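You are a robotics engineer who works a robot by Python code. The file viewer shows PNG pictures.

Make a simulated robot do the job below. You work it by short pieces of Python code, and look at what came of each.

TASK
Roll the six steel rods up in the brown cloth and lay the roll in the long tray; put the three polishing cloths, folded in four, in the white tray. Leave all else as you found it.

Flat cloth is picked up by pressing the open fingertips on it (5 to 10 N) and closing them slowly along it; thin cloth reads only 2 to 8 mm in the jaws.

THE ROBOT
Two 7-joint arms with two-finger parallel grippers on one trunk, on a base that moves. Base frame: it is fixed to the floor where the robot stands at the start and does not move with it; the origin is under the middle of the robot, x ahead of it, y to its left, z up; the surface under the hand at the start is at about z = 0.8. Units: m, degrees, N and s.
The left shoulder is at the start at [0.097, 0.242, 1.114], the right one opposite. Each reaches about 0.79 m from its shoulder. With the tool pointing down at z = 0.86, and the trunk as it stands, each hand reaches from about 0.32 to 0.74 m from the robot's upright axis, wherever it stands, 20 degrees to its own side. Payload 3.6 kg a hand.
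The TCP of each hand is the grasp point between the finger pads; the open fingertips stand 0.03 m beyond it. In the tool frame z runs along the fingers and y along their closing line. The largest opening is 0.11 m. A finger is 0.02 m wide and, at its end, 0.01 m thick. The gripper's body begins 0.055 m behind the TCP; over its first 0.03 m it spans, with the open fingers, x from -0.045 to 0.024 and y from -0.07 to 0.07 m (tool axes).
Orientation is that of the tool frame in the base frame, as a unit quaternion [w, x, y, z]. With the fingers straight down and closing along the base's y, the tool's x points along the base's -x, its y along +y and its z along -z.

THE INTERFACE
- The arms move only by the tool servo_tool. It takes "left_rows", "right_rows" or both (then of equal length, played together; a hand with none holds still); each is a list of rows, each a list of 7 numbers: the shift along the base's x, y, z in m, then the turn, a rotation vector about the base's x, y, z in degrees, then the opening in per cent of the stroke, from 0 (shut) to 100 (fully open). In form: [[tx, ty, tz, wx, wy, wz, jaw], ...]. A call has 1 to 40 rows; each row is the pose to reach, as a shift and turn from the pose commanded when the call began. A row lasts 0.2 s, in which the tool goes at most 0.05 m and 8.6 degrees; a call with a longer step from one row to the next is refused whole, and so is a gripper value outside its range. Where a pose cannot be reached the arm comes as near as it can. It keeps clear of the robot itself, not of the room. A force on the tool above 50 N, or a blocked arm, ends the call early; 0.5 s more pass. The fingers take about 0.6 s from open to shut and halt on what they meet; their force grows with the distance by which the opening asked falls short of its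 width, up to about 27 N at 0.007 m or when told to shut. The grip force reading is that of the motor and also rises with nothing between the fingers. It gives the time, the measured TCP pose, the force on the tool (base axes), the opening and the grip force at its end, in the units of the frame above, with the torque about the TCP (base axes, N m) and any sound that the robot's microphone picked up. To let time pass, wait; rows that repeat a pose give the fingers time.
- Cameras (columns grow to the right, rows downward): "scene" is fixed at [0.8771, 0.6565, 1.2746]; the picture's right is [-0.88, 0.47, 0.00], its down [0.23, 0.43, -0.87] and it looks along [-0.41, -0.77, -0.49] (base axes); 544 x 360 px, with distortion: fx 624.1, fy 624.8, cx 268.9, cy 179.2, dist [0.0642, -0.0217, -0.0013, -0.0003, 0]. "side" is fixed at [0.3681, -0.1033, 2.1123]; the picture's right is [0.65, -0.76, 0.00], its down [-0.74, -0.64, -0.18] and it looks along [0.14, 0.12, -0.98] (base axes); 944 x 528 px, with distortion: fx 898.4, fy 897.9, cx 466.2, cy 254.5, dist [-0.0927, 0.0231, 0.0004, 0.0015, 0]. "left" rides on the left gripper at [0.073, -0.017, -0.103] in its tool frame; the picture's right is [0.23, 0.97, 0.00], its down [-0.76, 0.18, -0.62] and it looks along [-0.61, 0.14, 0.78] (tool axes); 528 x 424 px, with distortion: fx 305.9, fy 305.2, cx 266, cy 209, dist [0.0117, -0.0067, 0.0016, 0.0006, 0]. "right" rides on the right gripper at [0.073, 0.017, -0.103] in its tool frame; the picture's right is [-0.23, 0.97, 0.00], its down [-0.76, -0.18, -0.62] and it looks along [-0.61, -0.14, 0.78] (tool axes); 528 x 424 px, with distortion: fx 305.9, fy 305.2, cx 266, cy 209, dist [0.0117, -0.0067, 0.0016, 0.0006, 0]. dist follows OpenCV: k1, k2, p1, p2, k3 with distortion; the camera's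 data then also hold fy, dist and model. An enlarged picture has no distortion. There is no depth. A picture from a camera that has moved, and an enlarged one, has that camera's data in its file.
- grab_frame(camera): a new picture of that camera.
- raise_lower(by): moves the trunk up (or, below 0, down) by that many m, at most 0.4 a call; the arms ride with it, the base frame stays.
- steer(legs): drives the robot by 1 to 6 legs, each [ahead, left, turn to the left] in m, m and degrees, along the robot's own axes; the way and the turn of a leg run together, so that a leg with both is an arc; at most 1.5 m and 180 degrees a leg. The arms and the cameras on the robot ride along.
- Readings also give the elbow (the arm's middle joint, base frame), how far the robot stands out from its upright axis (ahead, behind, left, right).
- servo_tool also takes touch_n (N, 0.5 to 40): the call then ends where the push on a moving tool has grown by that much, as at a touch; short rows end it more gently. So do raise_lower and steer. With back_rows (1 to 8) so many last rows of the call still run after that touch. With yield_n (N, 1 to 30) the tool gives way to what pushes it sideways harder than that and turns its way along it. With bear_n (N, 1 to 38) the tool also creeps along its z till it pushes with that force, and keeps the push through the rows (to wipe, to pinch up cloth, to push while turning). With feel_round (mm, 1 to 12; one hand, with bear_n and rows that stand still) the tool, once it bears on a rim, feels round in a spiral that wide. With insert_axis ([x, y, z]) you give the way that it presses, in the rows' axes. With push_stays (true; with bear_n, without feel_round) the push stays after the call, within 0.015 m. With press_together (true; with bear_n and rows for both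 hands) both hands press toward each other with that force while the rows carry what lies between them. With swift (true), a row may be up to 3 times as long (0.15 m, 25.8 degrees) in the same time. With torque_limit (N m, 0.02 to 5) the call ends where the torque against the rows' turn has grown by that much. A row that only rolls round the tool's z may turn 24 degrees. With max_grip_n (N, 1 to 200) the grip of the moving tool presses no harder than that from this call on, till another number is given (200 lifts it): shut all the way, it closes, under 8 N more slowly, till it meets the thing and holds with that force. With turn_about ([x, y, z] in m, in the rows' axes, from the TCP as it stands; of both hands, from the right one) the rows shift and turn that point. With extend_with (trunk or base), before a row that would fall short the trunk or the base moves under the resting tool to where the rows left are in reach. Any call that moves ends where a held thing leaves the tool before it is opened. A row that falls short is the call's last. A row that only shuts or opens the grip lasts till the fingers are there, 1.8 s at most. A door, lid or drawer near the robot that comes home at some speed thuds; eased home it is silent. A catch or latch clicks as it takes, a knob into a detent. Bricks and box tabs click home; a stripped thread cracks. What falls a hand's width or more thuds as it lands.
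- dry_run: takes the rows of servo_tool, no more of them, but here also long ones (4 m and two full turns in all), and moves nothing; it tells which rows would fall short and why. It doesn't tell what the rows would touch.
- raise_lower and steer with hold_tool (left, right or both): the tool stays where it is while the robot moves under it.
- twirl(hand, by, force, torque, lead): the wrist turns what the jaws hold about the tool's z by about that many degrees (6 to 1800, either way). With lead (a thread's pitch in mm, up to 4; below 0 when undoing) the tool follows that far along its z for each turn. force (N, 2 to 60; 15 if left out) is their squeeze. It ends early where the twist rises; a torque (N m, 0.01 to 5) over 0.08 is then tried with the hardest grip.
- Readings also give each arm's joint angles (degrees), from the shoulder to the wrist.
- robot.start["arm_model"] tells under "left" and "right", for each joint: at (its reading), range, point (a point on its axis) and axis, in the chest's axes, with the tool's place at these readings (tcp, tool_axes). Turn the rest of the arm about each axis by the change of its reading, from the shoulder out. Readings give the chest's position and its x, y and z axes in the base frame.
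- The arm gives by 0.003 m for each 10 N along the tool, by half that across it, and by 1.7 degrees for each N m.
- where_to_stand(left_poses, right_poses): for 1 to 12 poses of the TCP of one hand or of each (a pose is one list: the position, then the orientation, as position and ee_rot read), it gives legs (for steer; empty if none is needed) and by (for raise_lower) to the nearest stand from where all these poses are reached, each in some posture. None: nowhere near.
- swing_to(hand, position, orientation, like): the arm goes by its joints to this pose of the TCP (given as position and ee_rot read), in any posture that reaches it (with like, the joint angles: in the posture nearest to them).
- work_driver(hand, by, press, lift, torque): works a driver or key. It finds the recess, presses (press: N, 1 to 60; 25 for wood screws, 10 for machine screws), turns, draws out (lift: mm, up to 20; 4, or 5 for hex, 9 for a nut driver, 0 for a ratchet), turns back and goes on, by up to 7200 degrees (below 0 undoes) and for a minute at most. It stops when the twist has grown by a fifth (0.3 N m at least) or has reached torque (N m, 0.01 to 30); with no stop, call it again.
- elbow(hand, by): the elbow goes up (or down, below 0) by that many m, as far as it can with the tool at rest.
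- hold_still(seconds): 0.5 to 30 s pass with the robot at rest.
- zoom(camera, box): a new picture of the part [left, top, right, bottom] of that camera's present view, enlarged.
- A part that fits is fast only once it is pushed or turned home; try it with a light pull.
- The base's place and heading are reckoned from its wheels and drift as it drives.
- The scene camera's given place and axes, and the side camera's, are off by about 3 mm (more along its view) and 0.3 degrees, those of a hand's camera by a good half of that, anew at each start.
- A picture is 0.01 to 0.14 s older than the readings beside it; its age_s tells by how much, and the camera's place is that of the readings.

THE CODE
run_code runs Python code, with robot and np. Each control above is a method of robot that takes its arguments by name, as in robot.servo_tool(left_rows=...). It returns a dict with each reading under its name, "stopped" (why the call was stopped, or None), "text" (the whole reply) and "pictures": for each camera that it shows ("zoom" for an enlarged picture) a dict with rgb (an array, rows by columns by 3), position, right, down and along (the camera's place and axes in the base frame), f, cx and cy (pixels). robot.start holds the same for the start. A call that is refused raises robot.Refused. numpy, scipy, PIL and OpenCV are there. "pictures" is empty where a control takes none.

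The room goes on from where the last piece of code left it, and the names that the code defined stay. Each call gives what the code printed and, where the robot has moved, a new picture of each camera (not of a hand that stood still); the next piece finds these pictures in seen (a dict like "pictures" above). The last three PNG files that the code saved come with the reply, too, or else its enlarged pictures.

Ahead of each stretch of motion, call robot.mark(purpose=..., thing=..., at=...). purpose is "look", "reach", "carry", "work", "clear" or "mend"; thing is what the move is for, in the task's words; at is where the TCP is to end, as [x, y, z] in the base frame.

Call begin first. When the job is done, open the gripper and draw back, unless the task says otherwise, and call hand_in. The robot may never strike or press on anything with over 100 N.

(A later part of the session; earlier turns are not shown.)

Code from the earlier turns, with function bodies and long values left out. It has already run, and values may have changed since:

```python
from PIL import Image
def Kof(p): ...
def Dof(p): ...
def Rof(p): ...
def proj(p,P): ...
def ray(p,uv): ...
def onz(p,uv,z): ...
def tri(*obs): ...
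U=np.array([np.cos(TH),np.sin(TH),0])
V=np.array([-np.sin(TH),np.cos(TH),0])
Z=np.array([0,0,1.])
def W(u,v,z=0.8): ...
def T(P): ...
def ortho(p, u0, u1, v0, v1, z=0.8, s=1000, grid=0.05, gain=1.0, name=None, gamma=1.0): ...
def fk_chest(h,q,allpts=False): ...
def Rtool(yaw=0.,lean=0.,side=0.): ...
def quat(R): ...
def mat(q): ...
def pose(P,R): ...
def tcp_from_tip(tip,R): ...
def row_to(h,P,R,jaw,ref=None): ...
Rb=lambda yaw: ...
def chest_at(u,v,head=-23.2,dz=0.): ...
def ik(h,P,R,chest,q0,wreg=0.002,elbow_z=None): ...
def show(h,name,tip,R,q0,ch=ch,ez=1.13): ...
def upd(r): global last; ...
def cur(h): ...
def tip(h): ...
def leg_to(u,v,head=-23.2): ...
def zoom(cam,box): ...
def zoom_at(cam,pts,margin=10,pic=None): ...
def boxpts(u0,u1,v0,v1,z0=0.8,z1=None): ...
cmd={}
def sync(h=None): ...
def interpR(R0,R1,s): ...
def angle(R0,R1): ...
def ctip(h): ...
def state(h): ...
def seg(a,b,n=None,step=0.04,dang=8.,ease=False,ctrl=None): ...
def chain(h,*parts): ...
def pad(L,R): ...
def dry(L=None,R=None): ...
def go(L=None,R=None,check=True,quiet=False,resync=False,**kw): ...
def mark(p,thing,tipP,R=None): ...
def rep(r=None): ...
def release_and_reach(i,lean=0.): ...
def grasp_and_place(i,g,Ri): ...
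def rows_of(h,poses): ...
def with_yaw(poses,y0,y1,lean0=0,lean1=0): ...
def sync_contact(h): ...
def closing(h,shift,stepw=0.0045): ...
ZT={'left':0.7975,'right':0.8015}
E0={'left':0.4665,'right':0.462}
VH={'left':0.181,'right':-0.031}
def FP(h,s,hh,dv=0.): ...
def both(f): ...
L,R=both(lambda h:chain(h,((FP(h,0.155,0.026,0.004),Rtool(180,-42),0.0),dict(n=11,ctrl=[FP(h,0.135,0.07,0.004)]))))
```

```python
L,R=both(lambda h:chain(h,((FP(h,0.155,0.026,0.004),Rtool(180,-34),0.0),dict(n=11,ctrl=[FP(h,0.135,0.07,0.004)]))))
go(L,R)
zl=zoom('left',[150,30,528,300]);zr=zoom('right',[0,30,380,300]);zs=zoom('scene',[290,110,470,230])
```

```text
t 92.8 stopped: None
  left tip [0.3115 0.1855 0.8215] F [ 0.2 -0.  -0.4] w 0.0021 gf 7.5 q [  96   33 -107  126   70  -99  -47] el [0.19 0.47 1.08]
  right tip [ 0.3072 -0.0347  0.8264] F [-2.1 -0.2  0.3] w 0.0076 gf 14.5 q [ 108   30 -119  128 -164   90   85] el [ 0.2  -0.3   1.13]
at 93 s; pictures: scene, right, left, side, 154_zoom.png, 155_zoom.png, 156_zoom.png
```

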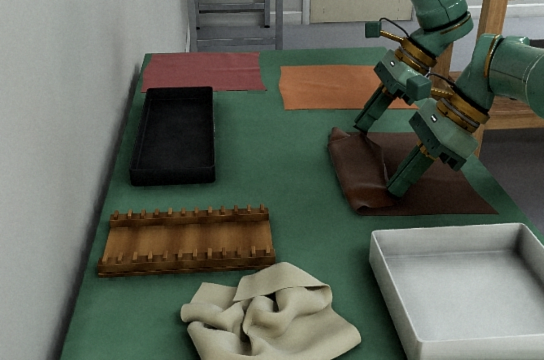

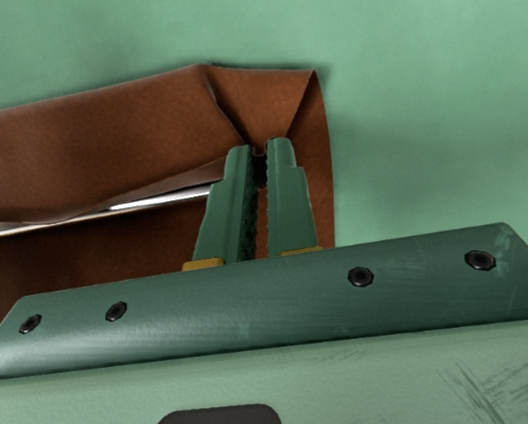

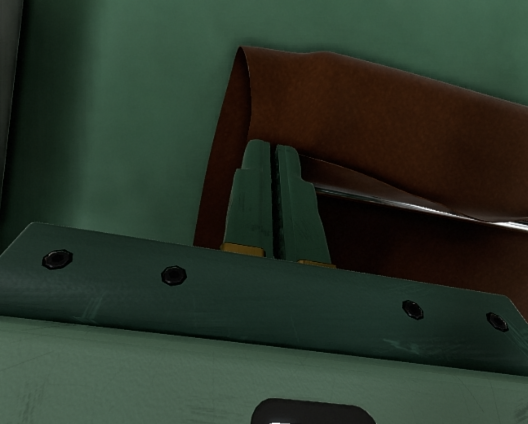

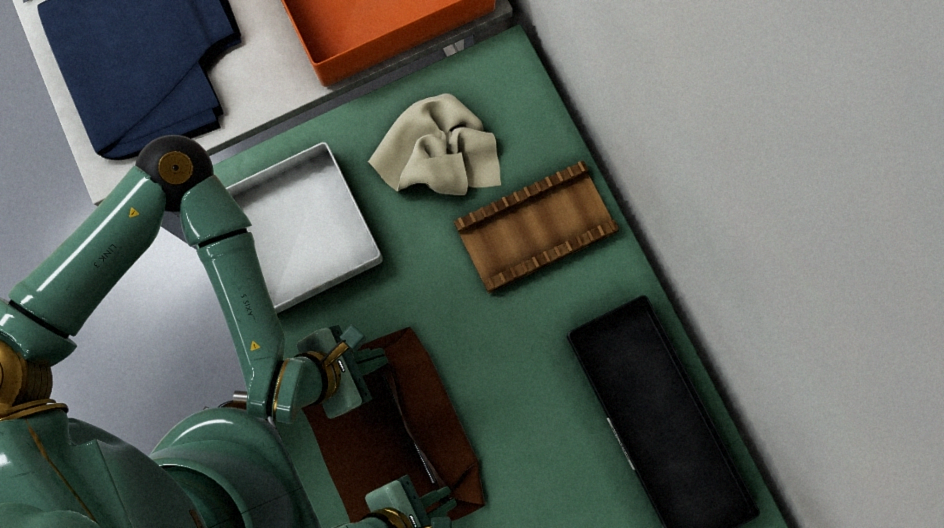

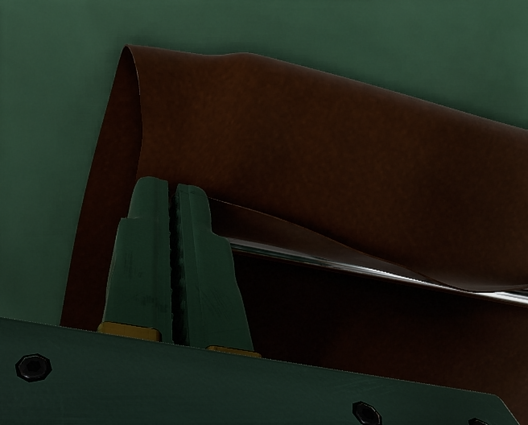

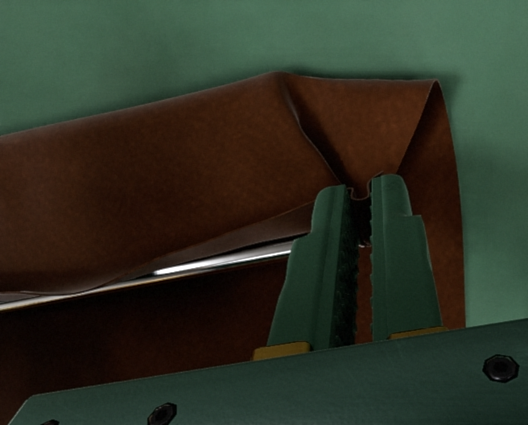

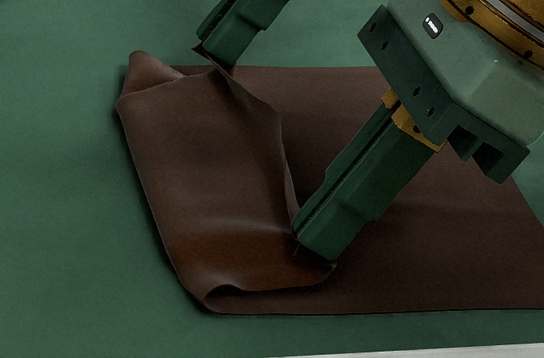

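```python
zs=zoom_at('side',boxpts(0.26,0.42,-0.07,0.22),5)
ortho(zs,0.24,0.42,-0.08,0.24,z=0.811,s=4000,grid=0.02,name='a.png',gamma=0.5)
ortho(zl,0.24,0.42,-0.08,0.24,z=0.8085,s=4000,grid=0.02,name='b.png',gamma=0.5)
ortho(zr,0.24,0.42,-0.08,0.24,z=0.8125,s=4000,grid=0.02,name='c.png',gamma=0.5)
```

```text
at 93 s; pictures: a.png, b.png, c.png
```

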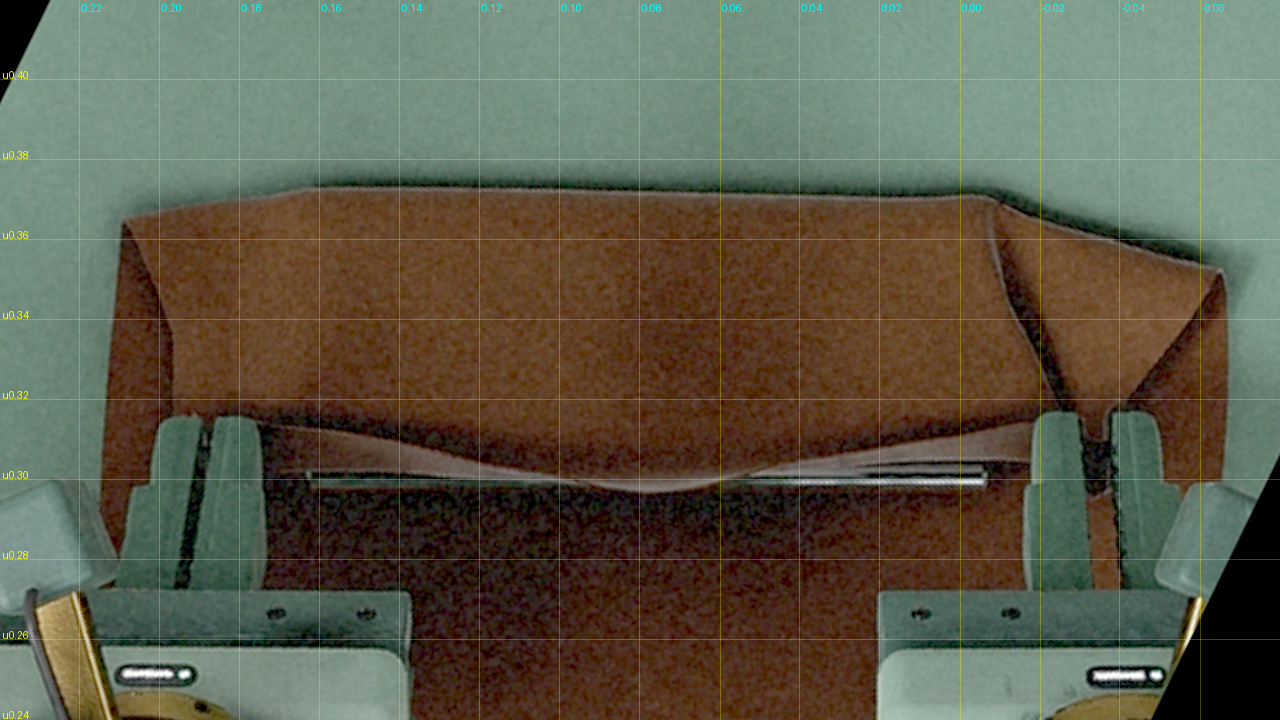

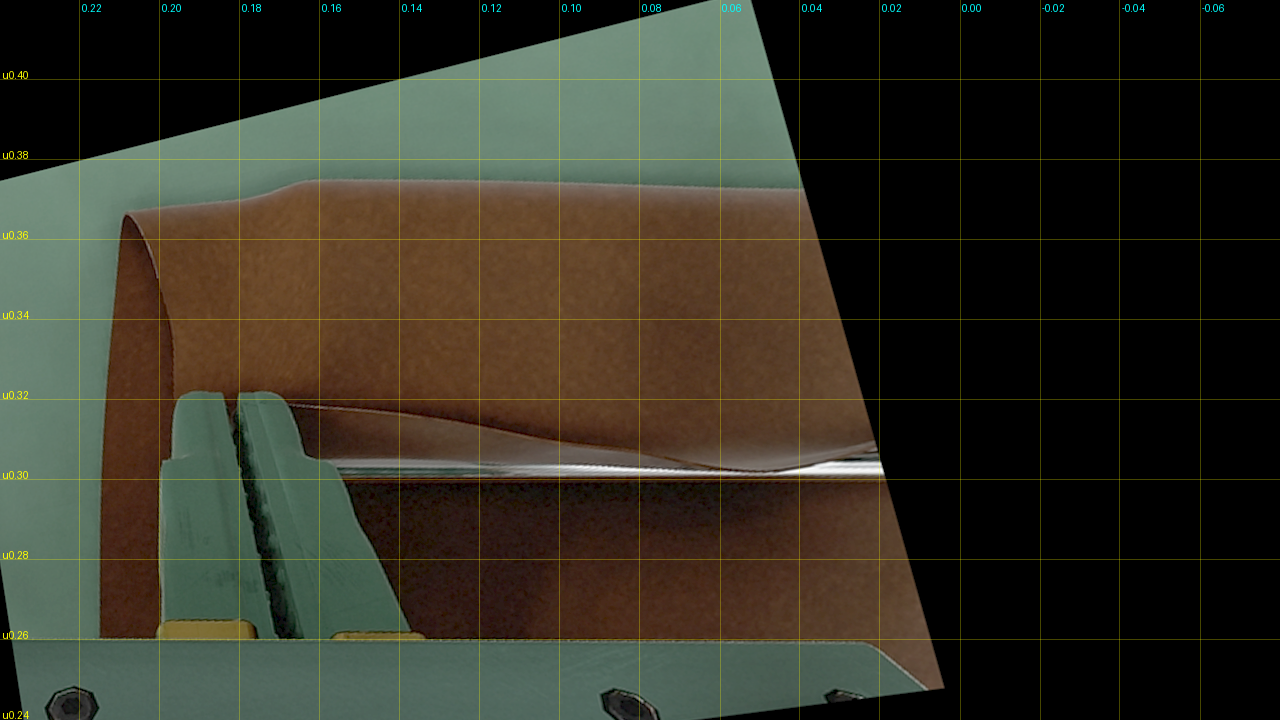

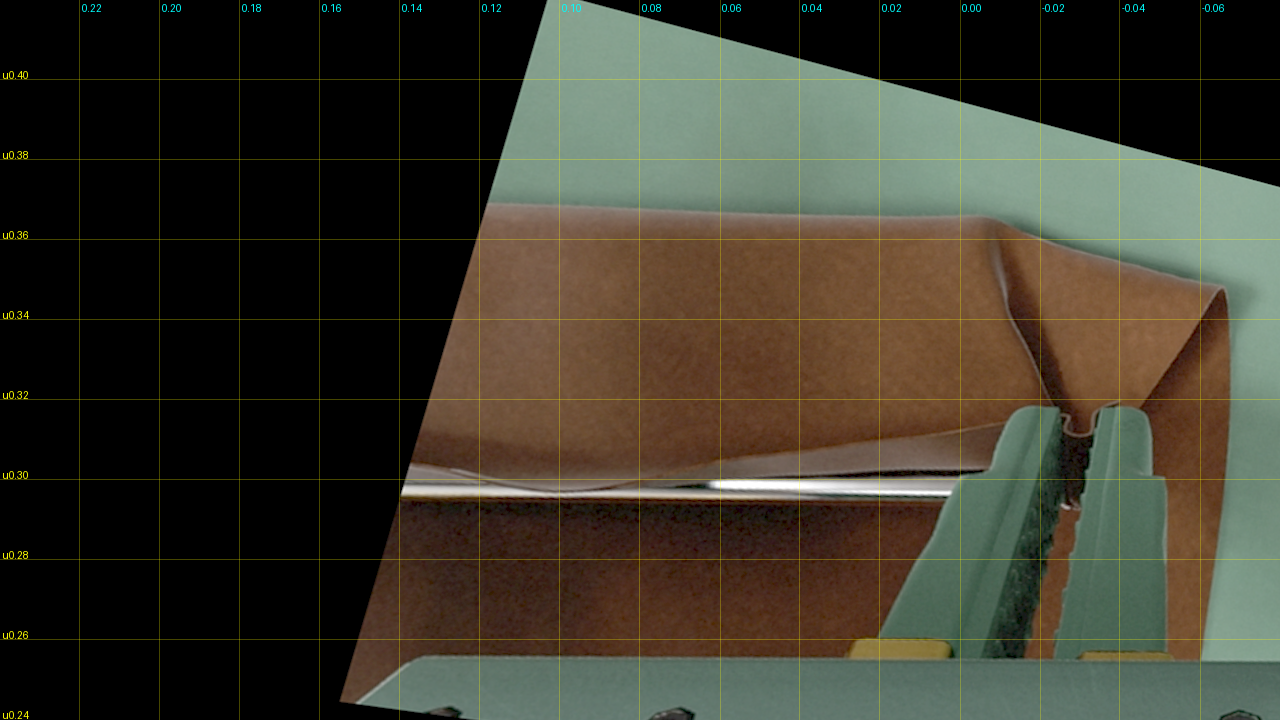

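```python
def rel(h):
    P,R,j=state(h);s=1 if h=='left' else -1
    P1=P+V*s*0.005-U*0.003-Z*0.002
    return chain(h,((P1,R,0.018),dict(n=2)),((P1,R,0.018),dict(n=1)),((P1-U*0.022+Z*0.012,Rtool(180,-28),0.02),dict(n=3)),((P1-U*0.03+Z*0.06+V*s*0.01,Rtool(180,-10),0.03),dict(n=4)))
L,R=both(rel)
mark('clear','brown cloth',L[-1][0],L[-1][1])
go(L,R)
zs=zoom_at('side',boxpts(0.26,0.42,-0.07,0.22),5)
ortho(zs,0.24,0.42,-0.08,0.24,z=0.811,s=4000,grid=0.02,name='a.png',gamma=0.5)
def bright(p,name,g=0.6,k=2):
    im=(255*(p['rgb']/255.)**g).astype(np.uint8)
    Image.fromarray(im).resize((im.shape[1]*k,im.shape[0]*k),Image.LANCZOS).save(name)
zs=zoom('scene',[310,120,450,225]);bright(zs,'b.png')
```

```text
t 95.7 stopped: None
  left tip [0.2781 0.2003 0.8797] F [-0.2 -0.4 -0.2] w 0.0301 gf 0.0 q [ 108   36 -100  122  110  -97  -64] el [0.18 0.48 1.14]
  right tip [ 0.274  -0.0497  0.8847] F [-0.5 -0.   0. ] w 0.0306 gf 0.1 q [ 117   36 -109  123 -122   88   61] el [ 0.18 -0.32  1.17]
at 96 s; pictures: scene, right, left, side, a.png, b.png
```

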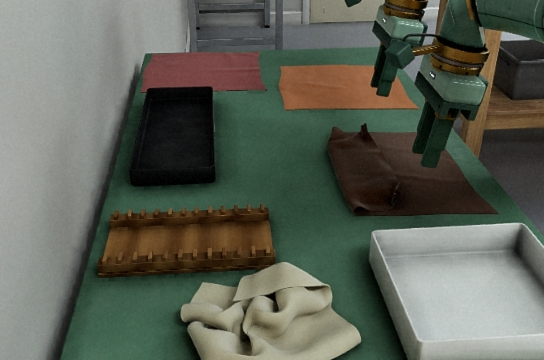

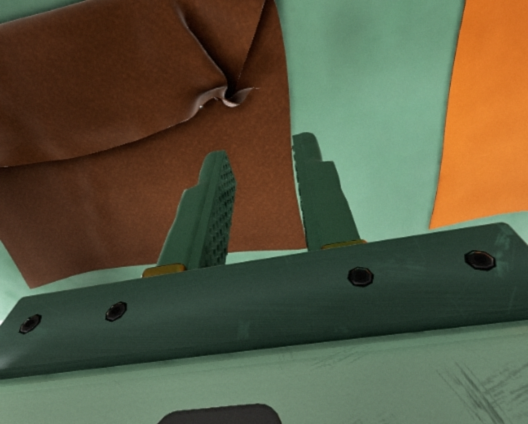

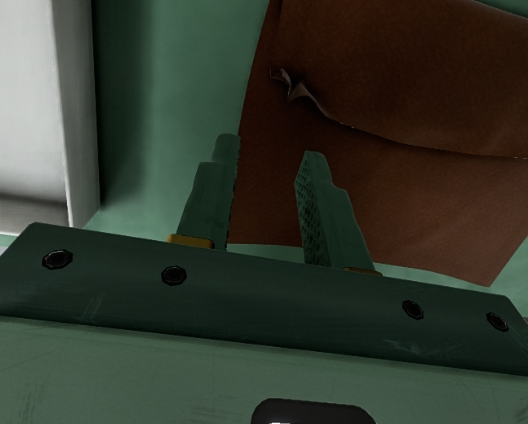

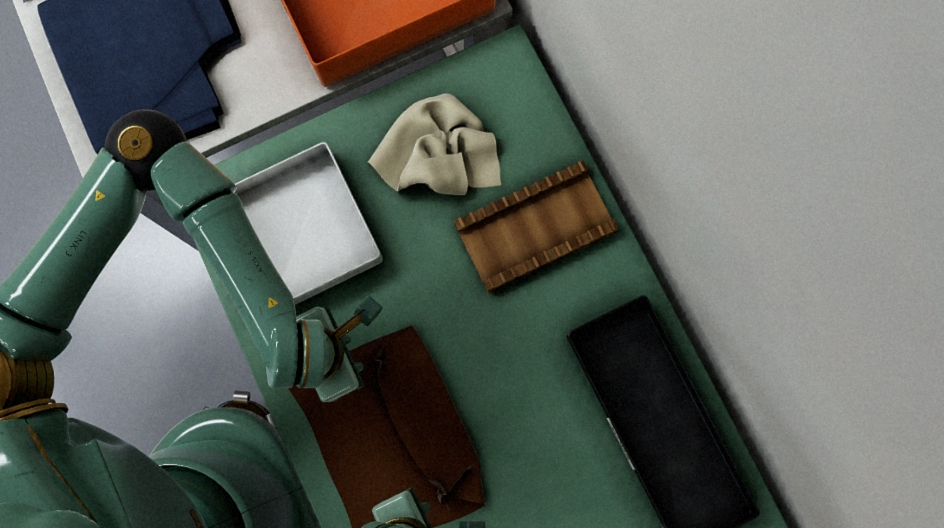

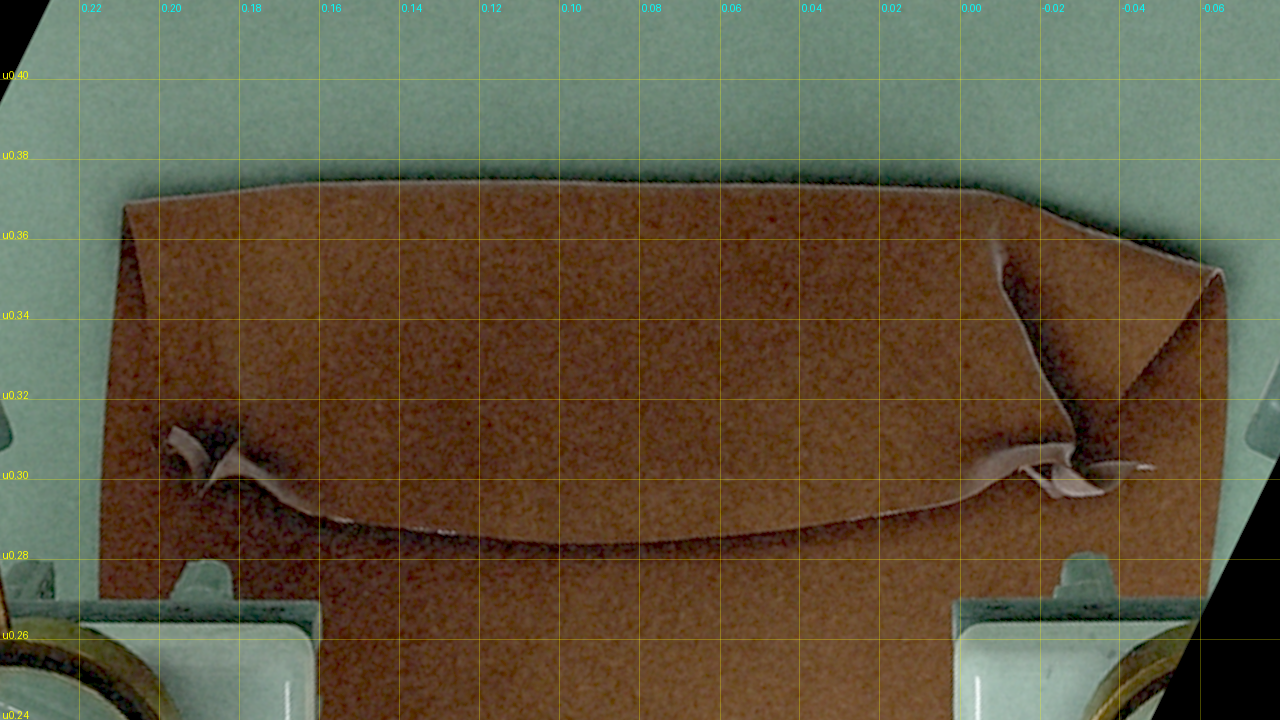

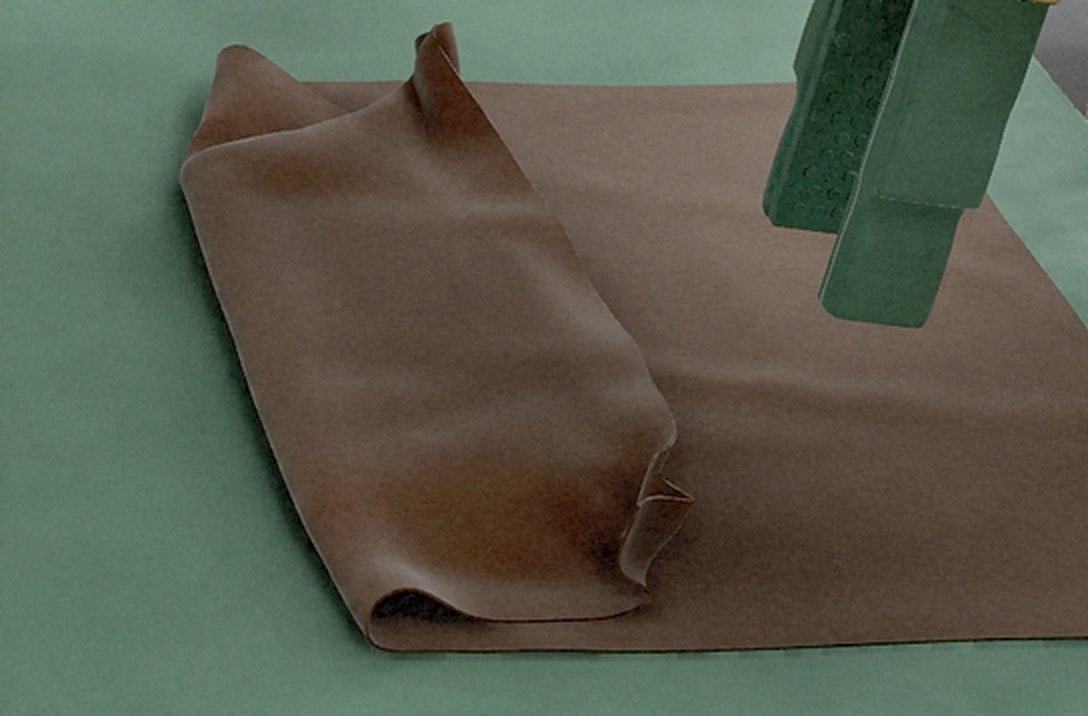

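```python
Rr=Rtool(-90)
hov=W(0.332,0.076,0.835)
R=chain('right',((hov,Rr,0.084),dict(n=14,ease=True,ctrl=[W(0.30,-0.03,0.89),W(0.332,0.076,0.885)])))
L=chain('left',((W(0.30,0.33,0.96),Rtool(-120),0.03),dict(n=9,ease=True)))
print(dry(L,R))
mark('reach','brown cloth with the rods',W(0.332,0.076,0.803),Rr)
go(L,R)
zr=zoom('right',[60,0,480,270])
ortho(zr,0.26,0.40,0.0,0.2,z=0.812,s=5000,grid=0.01,name='a.png',gamma=0.6)
zs=zoom('scene',[310,120,450,225]);bright(zs,'b.png')
```

```text
every row is in reach
Traceback (most recent call last):
  File "code32", line 8, in <module>
    go(L,R)
    ~~^^^^^
  File "code10", line 57, in go
    r=upd(robot.servo_tool(**kw))
          ~~~~~~~~~~~~~~~~^^^^^^
Refused: row 5 steps farther than a row can; nothing moved
at 96 s; pictures: scene, side
```

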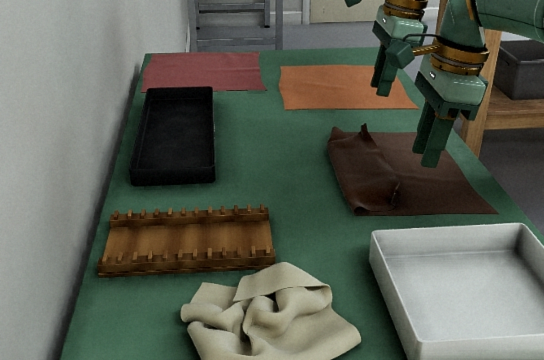

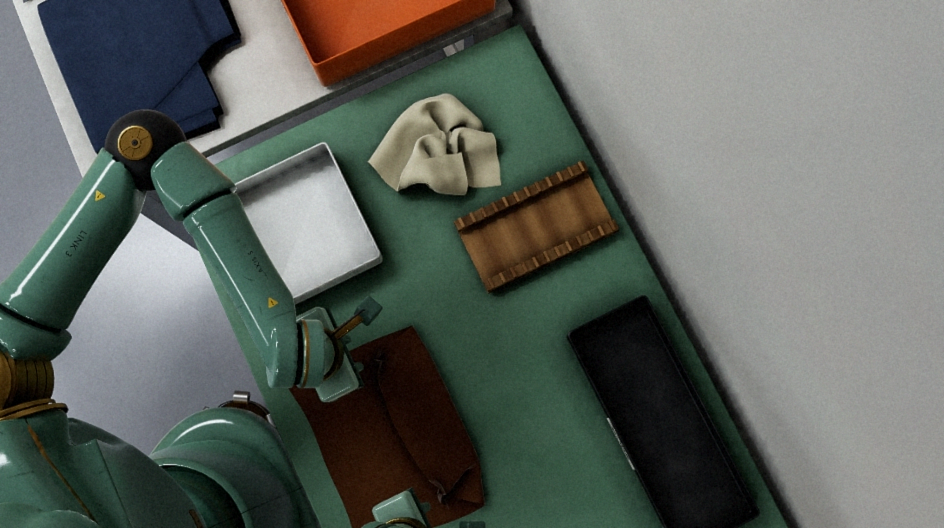

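```python
R=chain('right',((hov,Rr,0.084),dict(ease=True,ctrl=[W(0.30,-0.03,0.89),W(0.332,0.076,0.885)])))
L=chain('left',((W(0.30,0.33,0.96),Rtool(-120),0.03),dict(ease=True)))
print(len(L),len(R))
go(L,R)
zr=zoom('right',[60,0,480,270])
ortho(zr,0.26,0.40,0.0,0.2,z=0.812,s=5000,grid=0.01,name='a.png',gamma=0.6)
zs=zoom('scene',[310,120,450,225]);bright(zs,'b.png')
```

```text
11 16
t 99.2 stopped: None
  left tip [0.2997 0.3307 0.9577] F [ 0.2 -0.1 -0.5] w 0.0301 gf 0.0 q [ 125   53 -107  111  136 -105  -32] el [0.11 0.55 1.19]
  right tip [0.3319 0.0771 0.8337] F [0.1 0.  0. ] w 0.0826 gf 0.1 q [ 111    7 -113   84 -102   81  -40] el [ 0.23 -0.18  1.15]
at 99 s; pictures: scene, right, left, side, a.png, b.png
```

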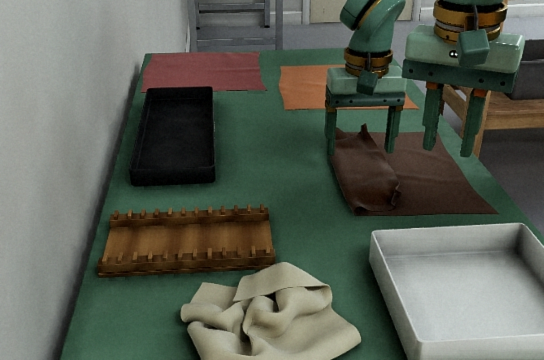

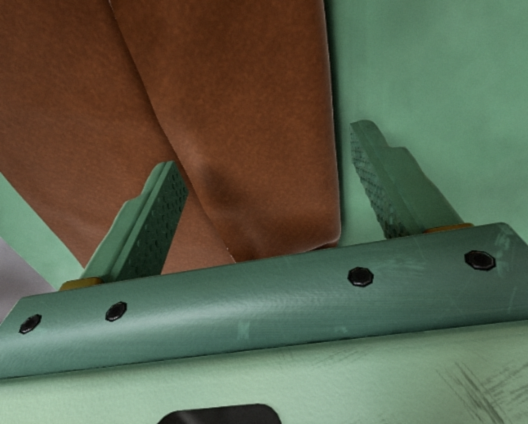

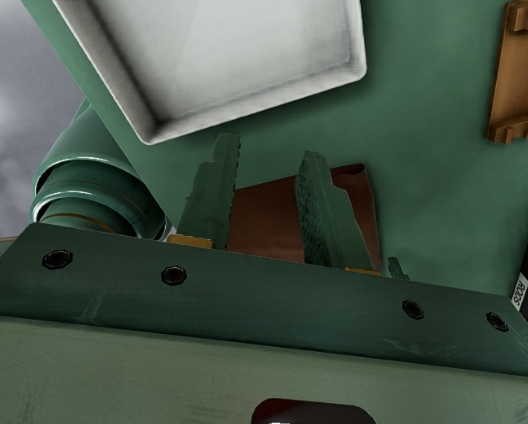

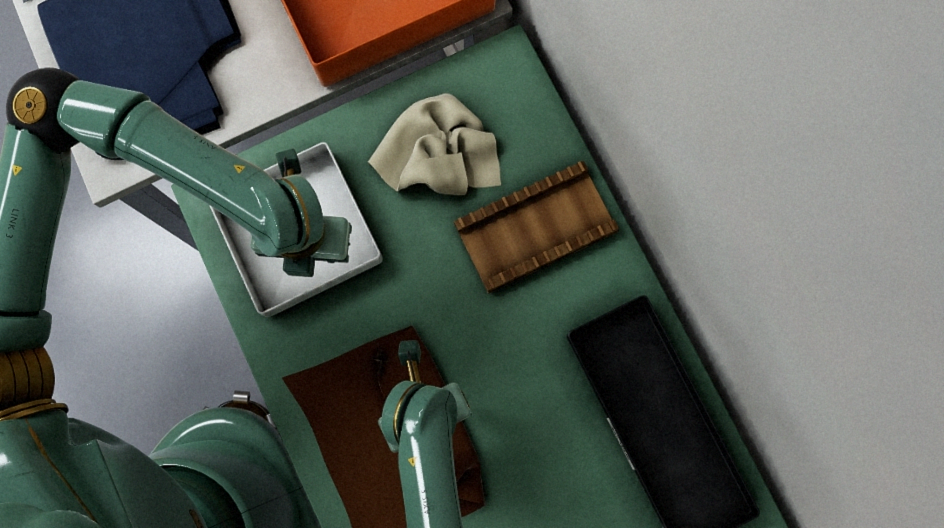

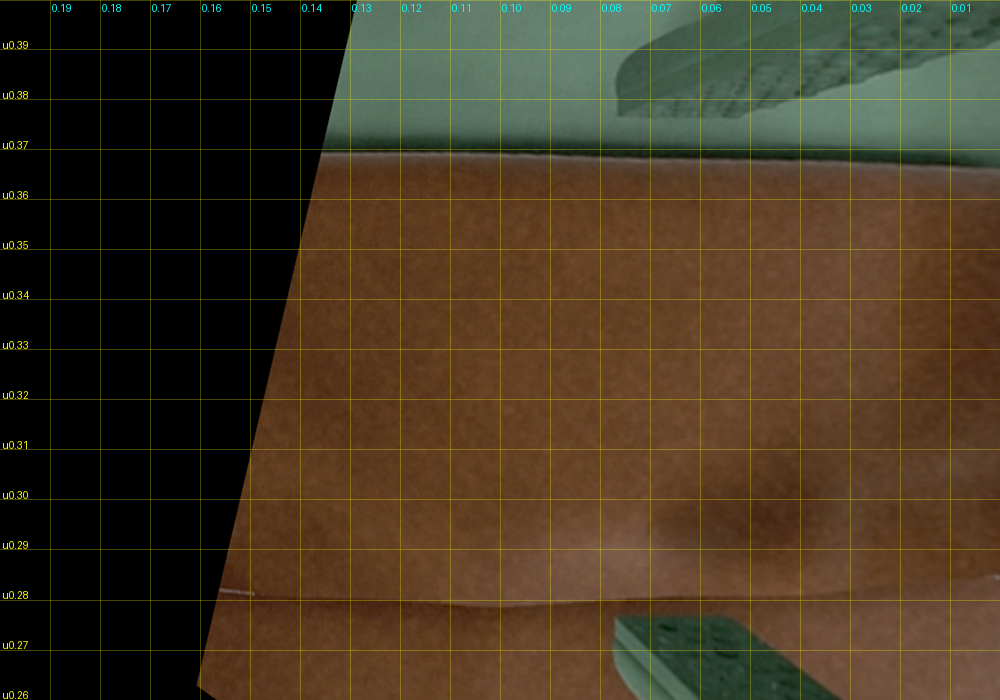

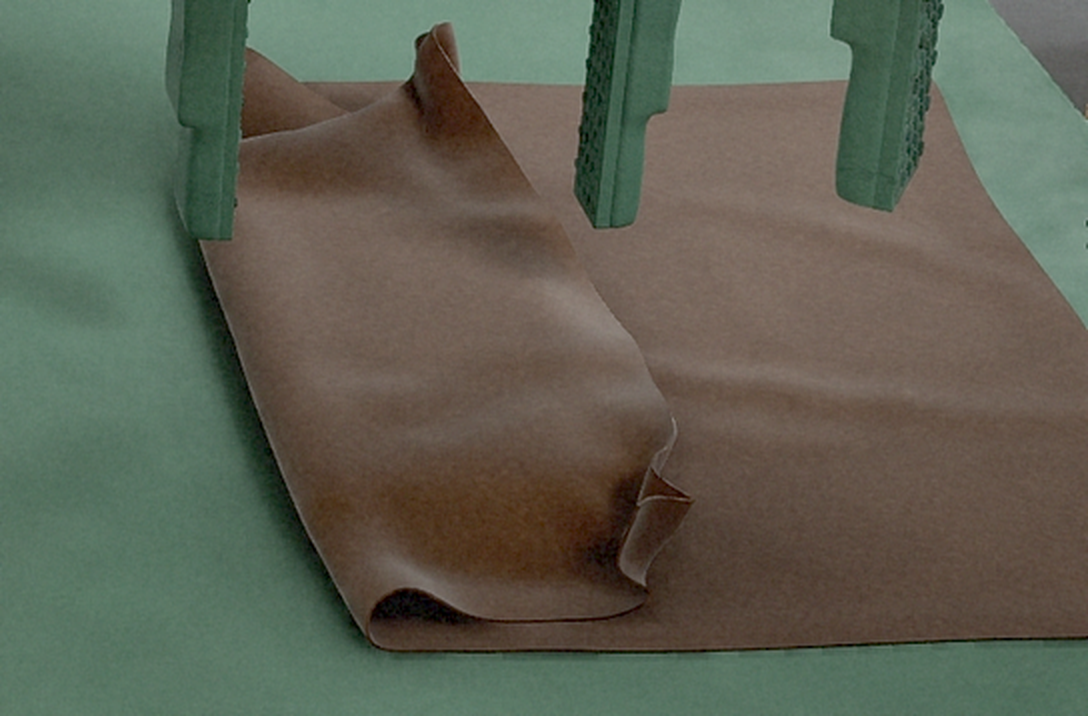

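```python
go(R=chain('right',((W(0.333,0.076,0.816),Rr,0.084),dict(n=2))),quiet=True)
go(R=chain('right',((W(0.333,0.076,0.798),Rr,0.084),dict(step=0.003))),touch_n=2.5)
cmd['right'][1]=Rr
zs=zoom('scene',[310,120,450,225]);bright(zs,'b.png')
zr=zoom('right',[100,0,440,270]);bright(zr,'a.png',0.8)
```

```text
t 101.8 stopped: stopped in row 6 (right hand): the force on the tool changed by as much as was asked; the commanded pose now lies on the row's line, as far along as the tool got
  left tip [0.2994 0.3306 0.9578] F [-0.  -0.2 -0.1] w 0.0301 gf 0.0 q [ 125   53 -107  111  136 -105  -32] el [0.11 0.55 1.19]
  right tip [0.3326 0.0766 0.8017] F [0.4 0.2 1. ] w 0.0826 gf 0.1 q [ 108    6 -115   83 -103   79  -39] el [ 0.23 -0.17  1.13]
   stopped in row 6 (right hand): the force on the tool changed by as much as was asked; the commanded pose now lies on the row's line, as far along as the tool got
at 102 s; pictures: scene, right, side, b.png, a.png
```

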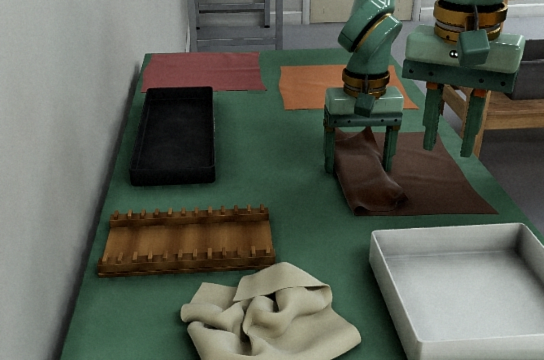

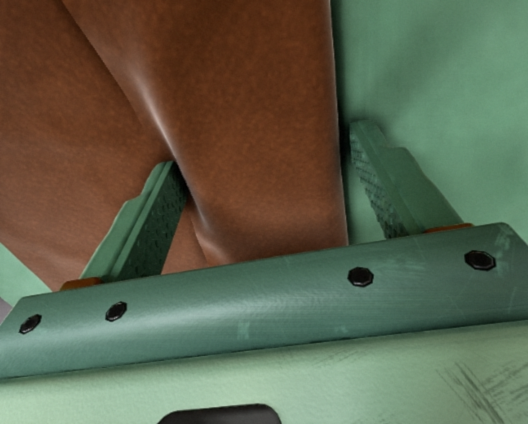

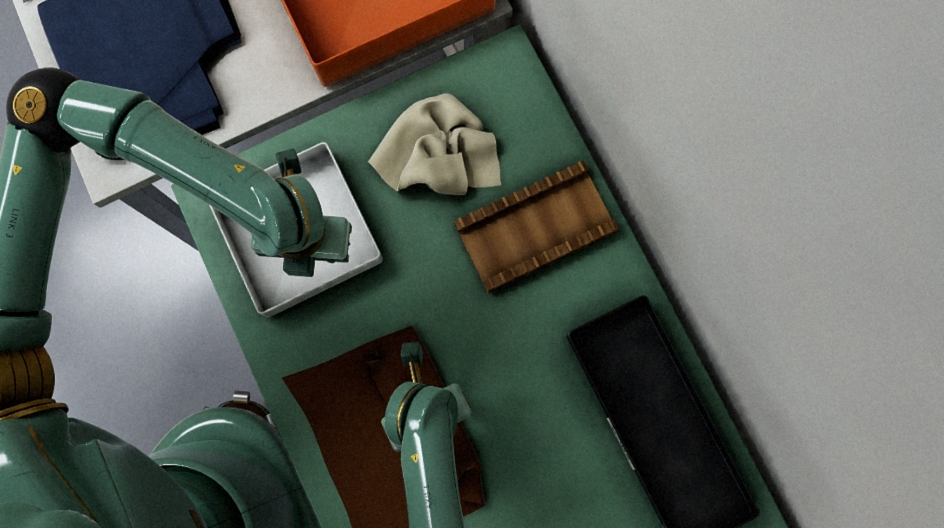

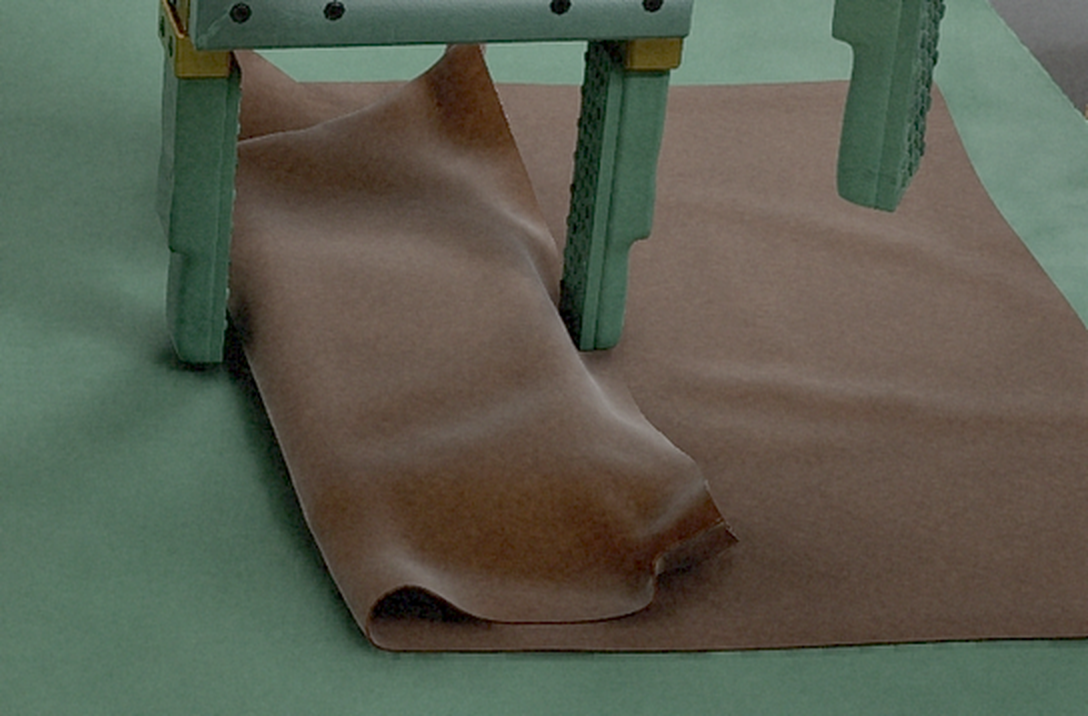

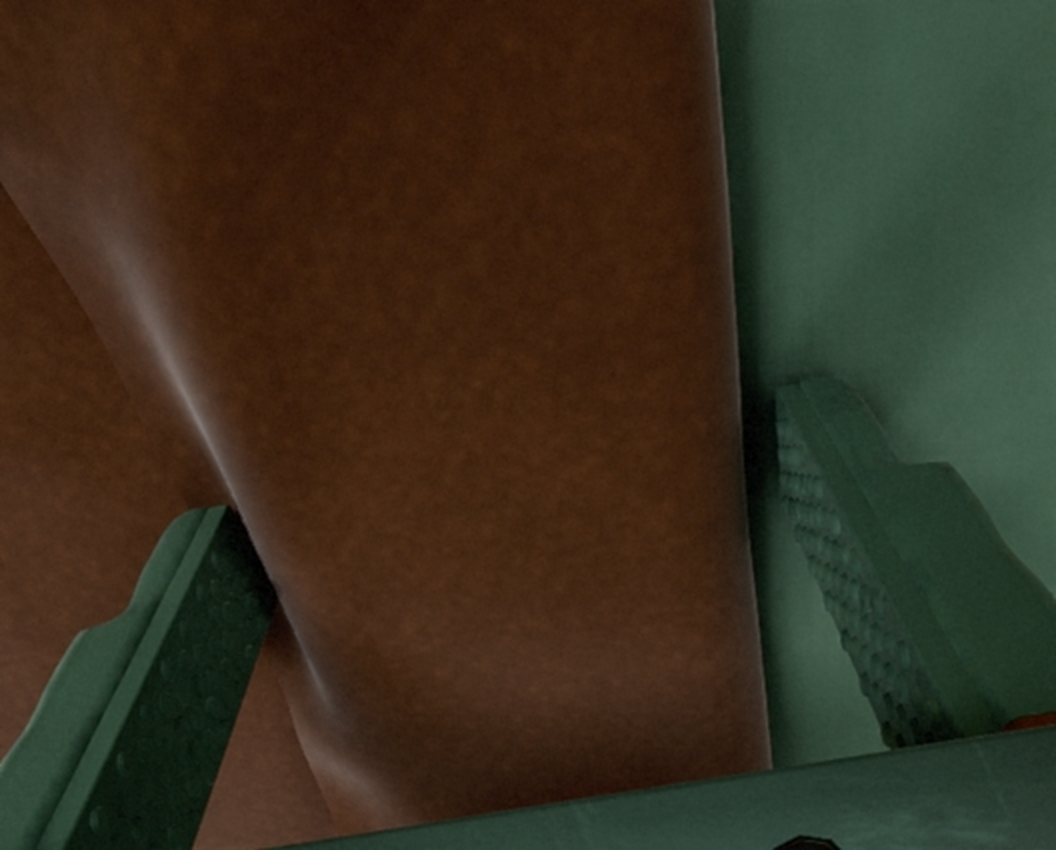

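```python
mark('work','brown cloth with the rods',W(0.345,0.076,0.8035),Rr)
c0=W(0.3326,0.0766,0.8034)
R=chain('right',((c0,Rr,0.077),dict(n=2)),((c0+U*0.002,Rr,0.072),dict(n=2)),((c0+U*0.0045+Z*0.001,Rr,0.066),dict(n=2)),((None,None,None),dict(n=1)))
go(R=R,max_grip_n=24)
zs=zoom('scene',[310,120,450,225]);bright(zs,'b.png')
zr=zoom('right',[100,0,440,270]);bright(zr,'a.png',0.8)
```

```text
t 103.6 stopped: None
  left tip [0.2995 0.3307 0.9578] F [ 0.2 -0.3 -0.3] w 0.0301 gf 0.0 q [ 125   53 -107  111  136 -105  -32] el [0.11 0.55 1.19]
  right tip [0.337  0.0771 0.8042] F [-1.9 -0.3 -0.1] w 0.0723 gf 24.1 q [ 108    6 -115   81 -103   79  -40] el [ 0.23 -0.17  1.13]
at 104 s; pictures: scene, right, side, b.png, a.png
```

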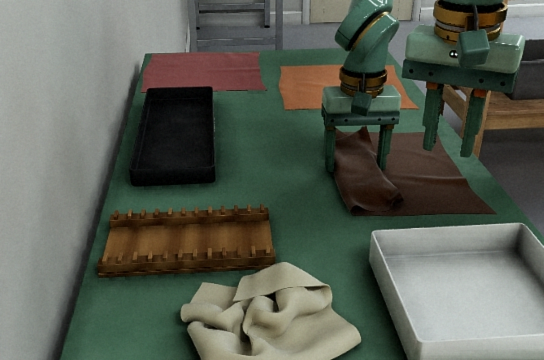

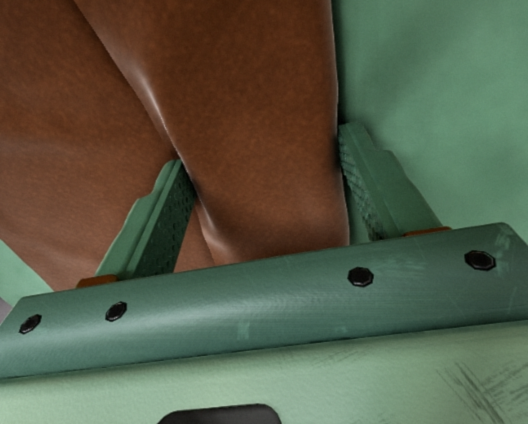

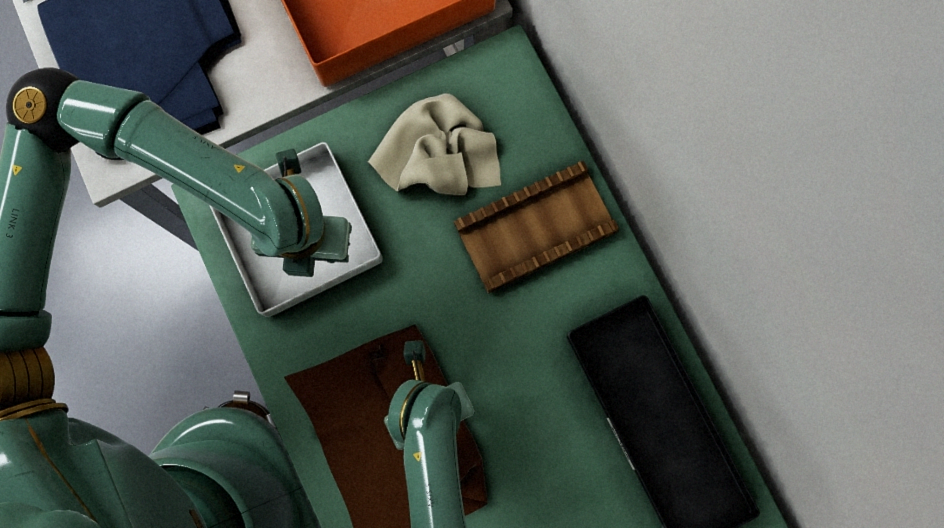

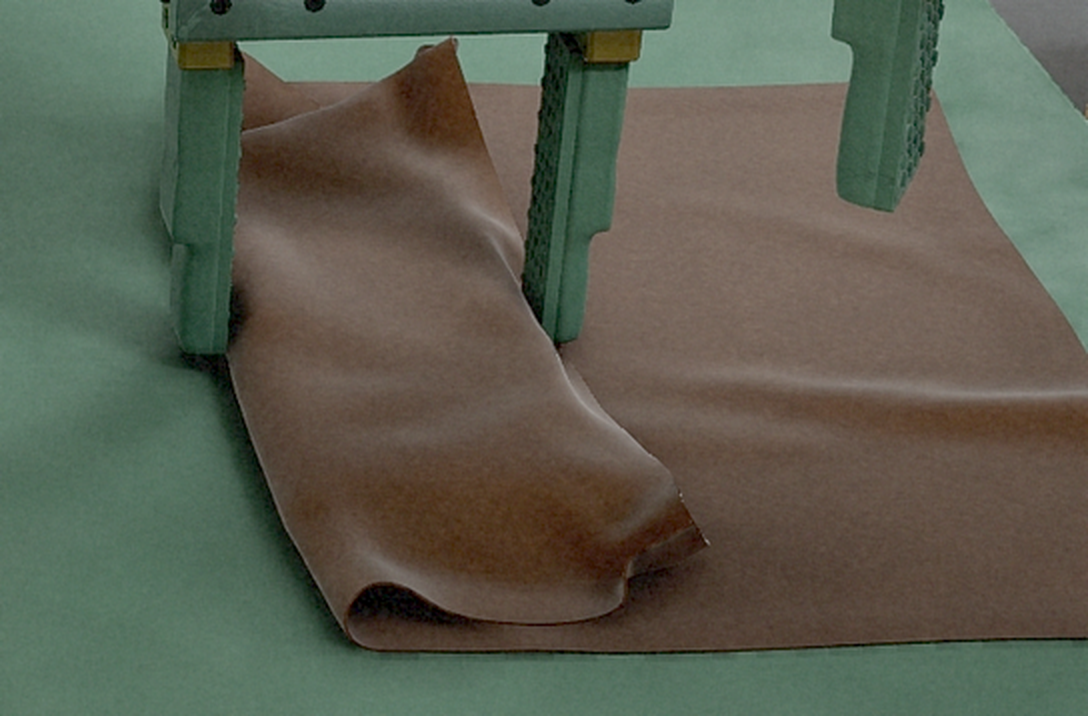

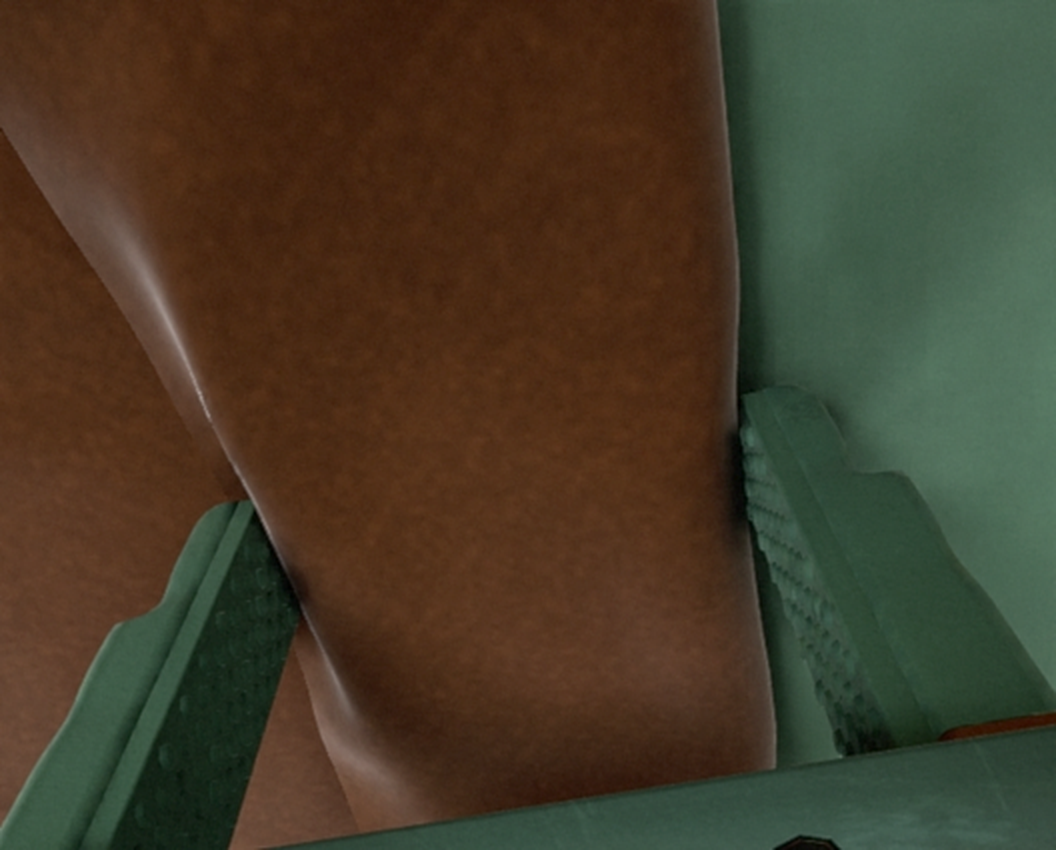

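```python
c0=ctip('right')
R=chain('right',((c0+Z*0.004,Rr,0.063),dict(n=1)),((c0+Z*0.004+U*0.003,Rr,0.060),dict(n=1)),((c0+U*0.006+Z*0.001,Rr,0.055),dict(n=1)),((c0+U*0.009-Z*0.001,Rr,0.050),dict(n=1)),((c0+U*0.011-Z*0.001,Rr,0.046),dict(n=1)),((None,None,None),dict(n=1)))
go(R=R,max_grip_n=20)
zs=zoom('scene',[310,120,450,225]);bright(zs,'b.png')
zr=zoom('right',[100,0,440,270]);bright(zr,'a.png',0.8)
```

```text
t 105.6 stopped: None
  left tip [0.2997 0.3307 0.9578] F [ 0.  -0.3 -0.1] w 0.0301 gf 0.1 q [ 125   53 -107  111  136 -105  -32] el [0.11 0.55 1.19]
  right tip [0.3484 0.0768 0.8032] F [-0.3  0.3 -0.9] w 0.0609 gf 14.3 q [ 107    5 -115   78 -102   80  -43] el [ 0.23 -0.17  1.13]
at 106 s; pictures: scene, right, side, b.png, a.png
```

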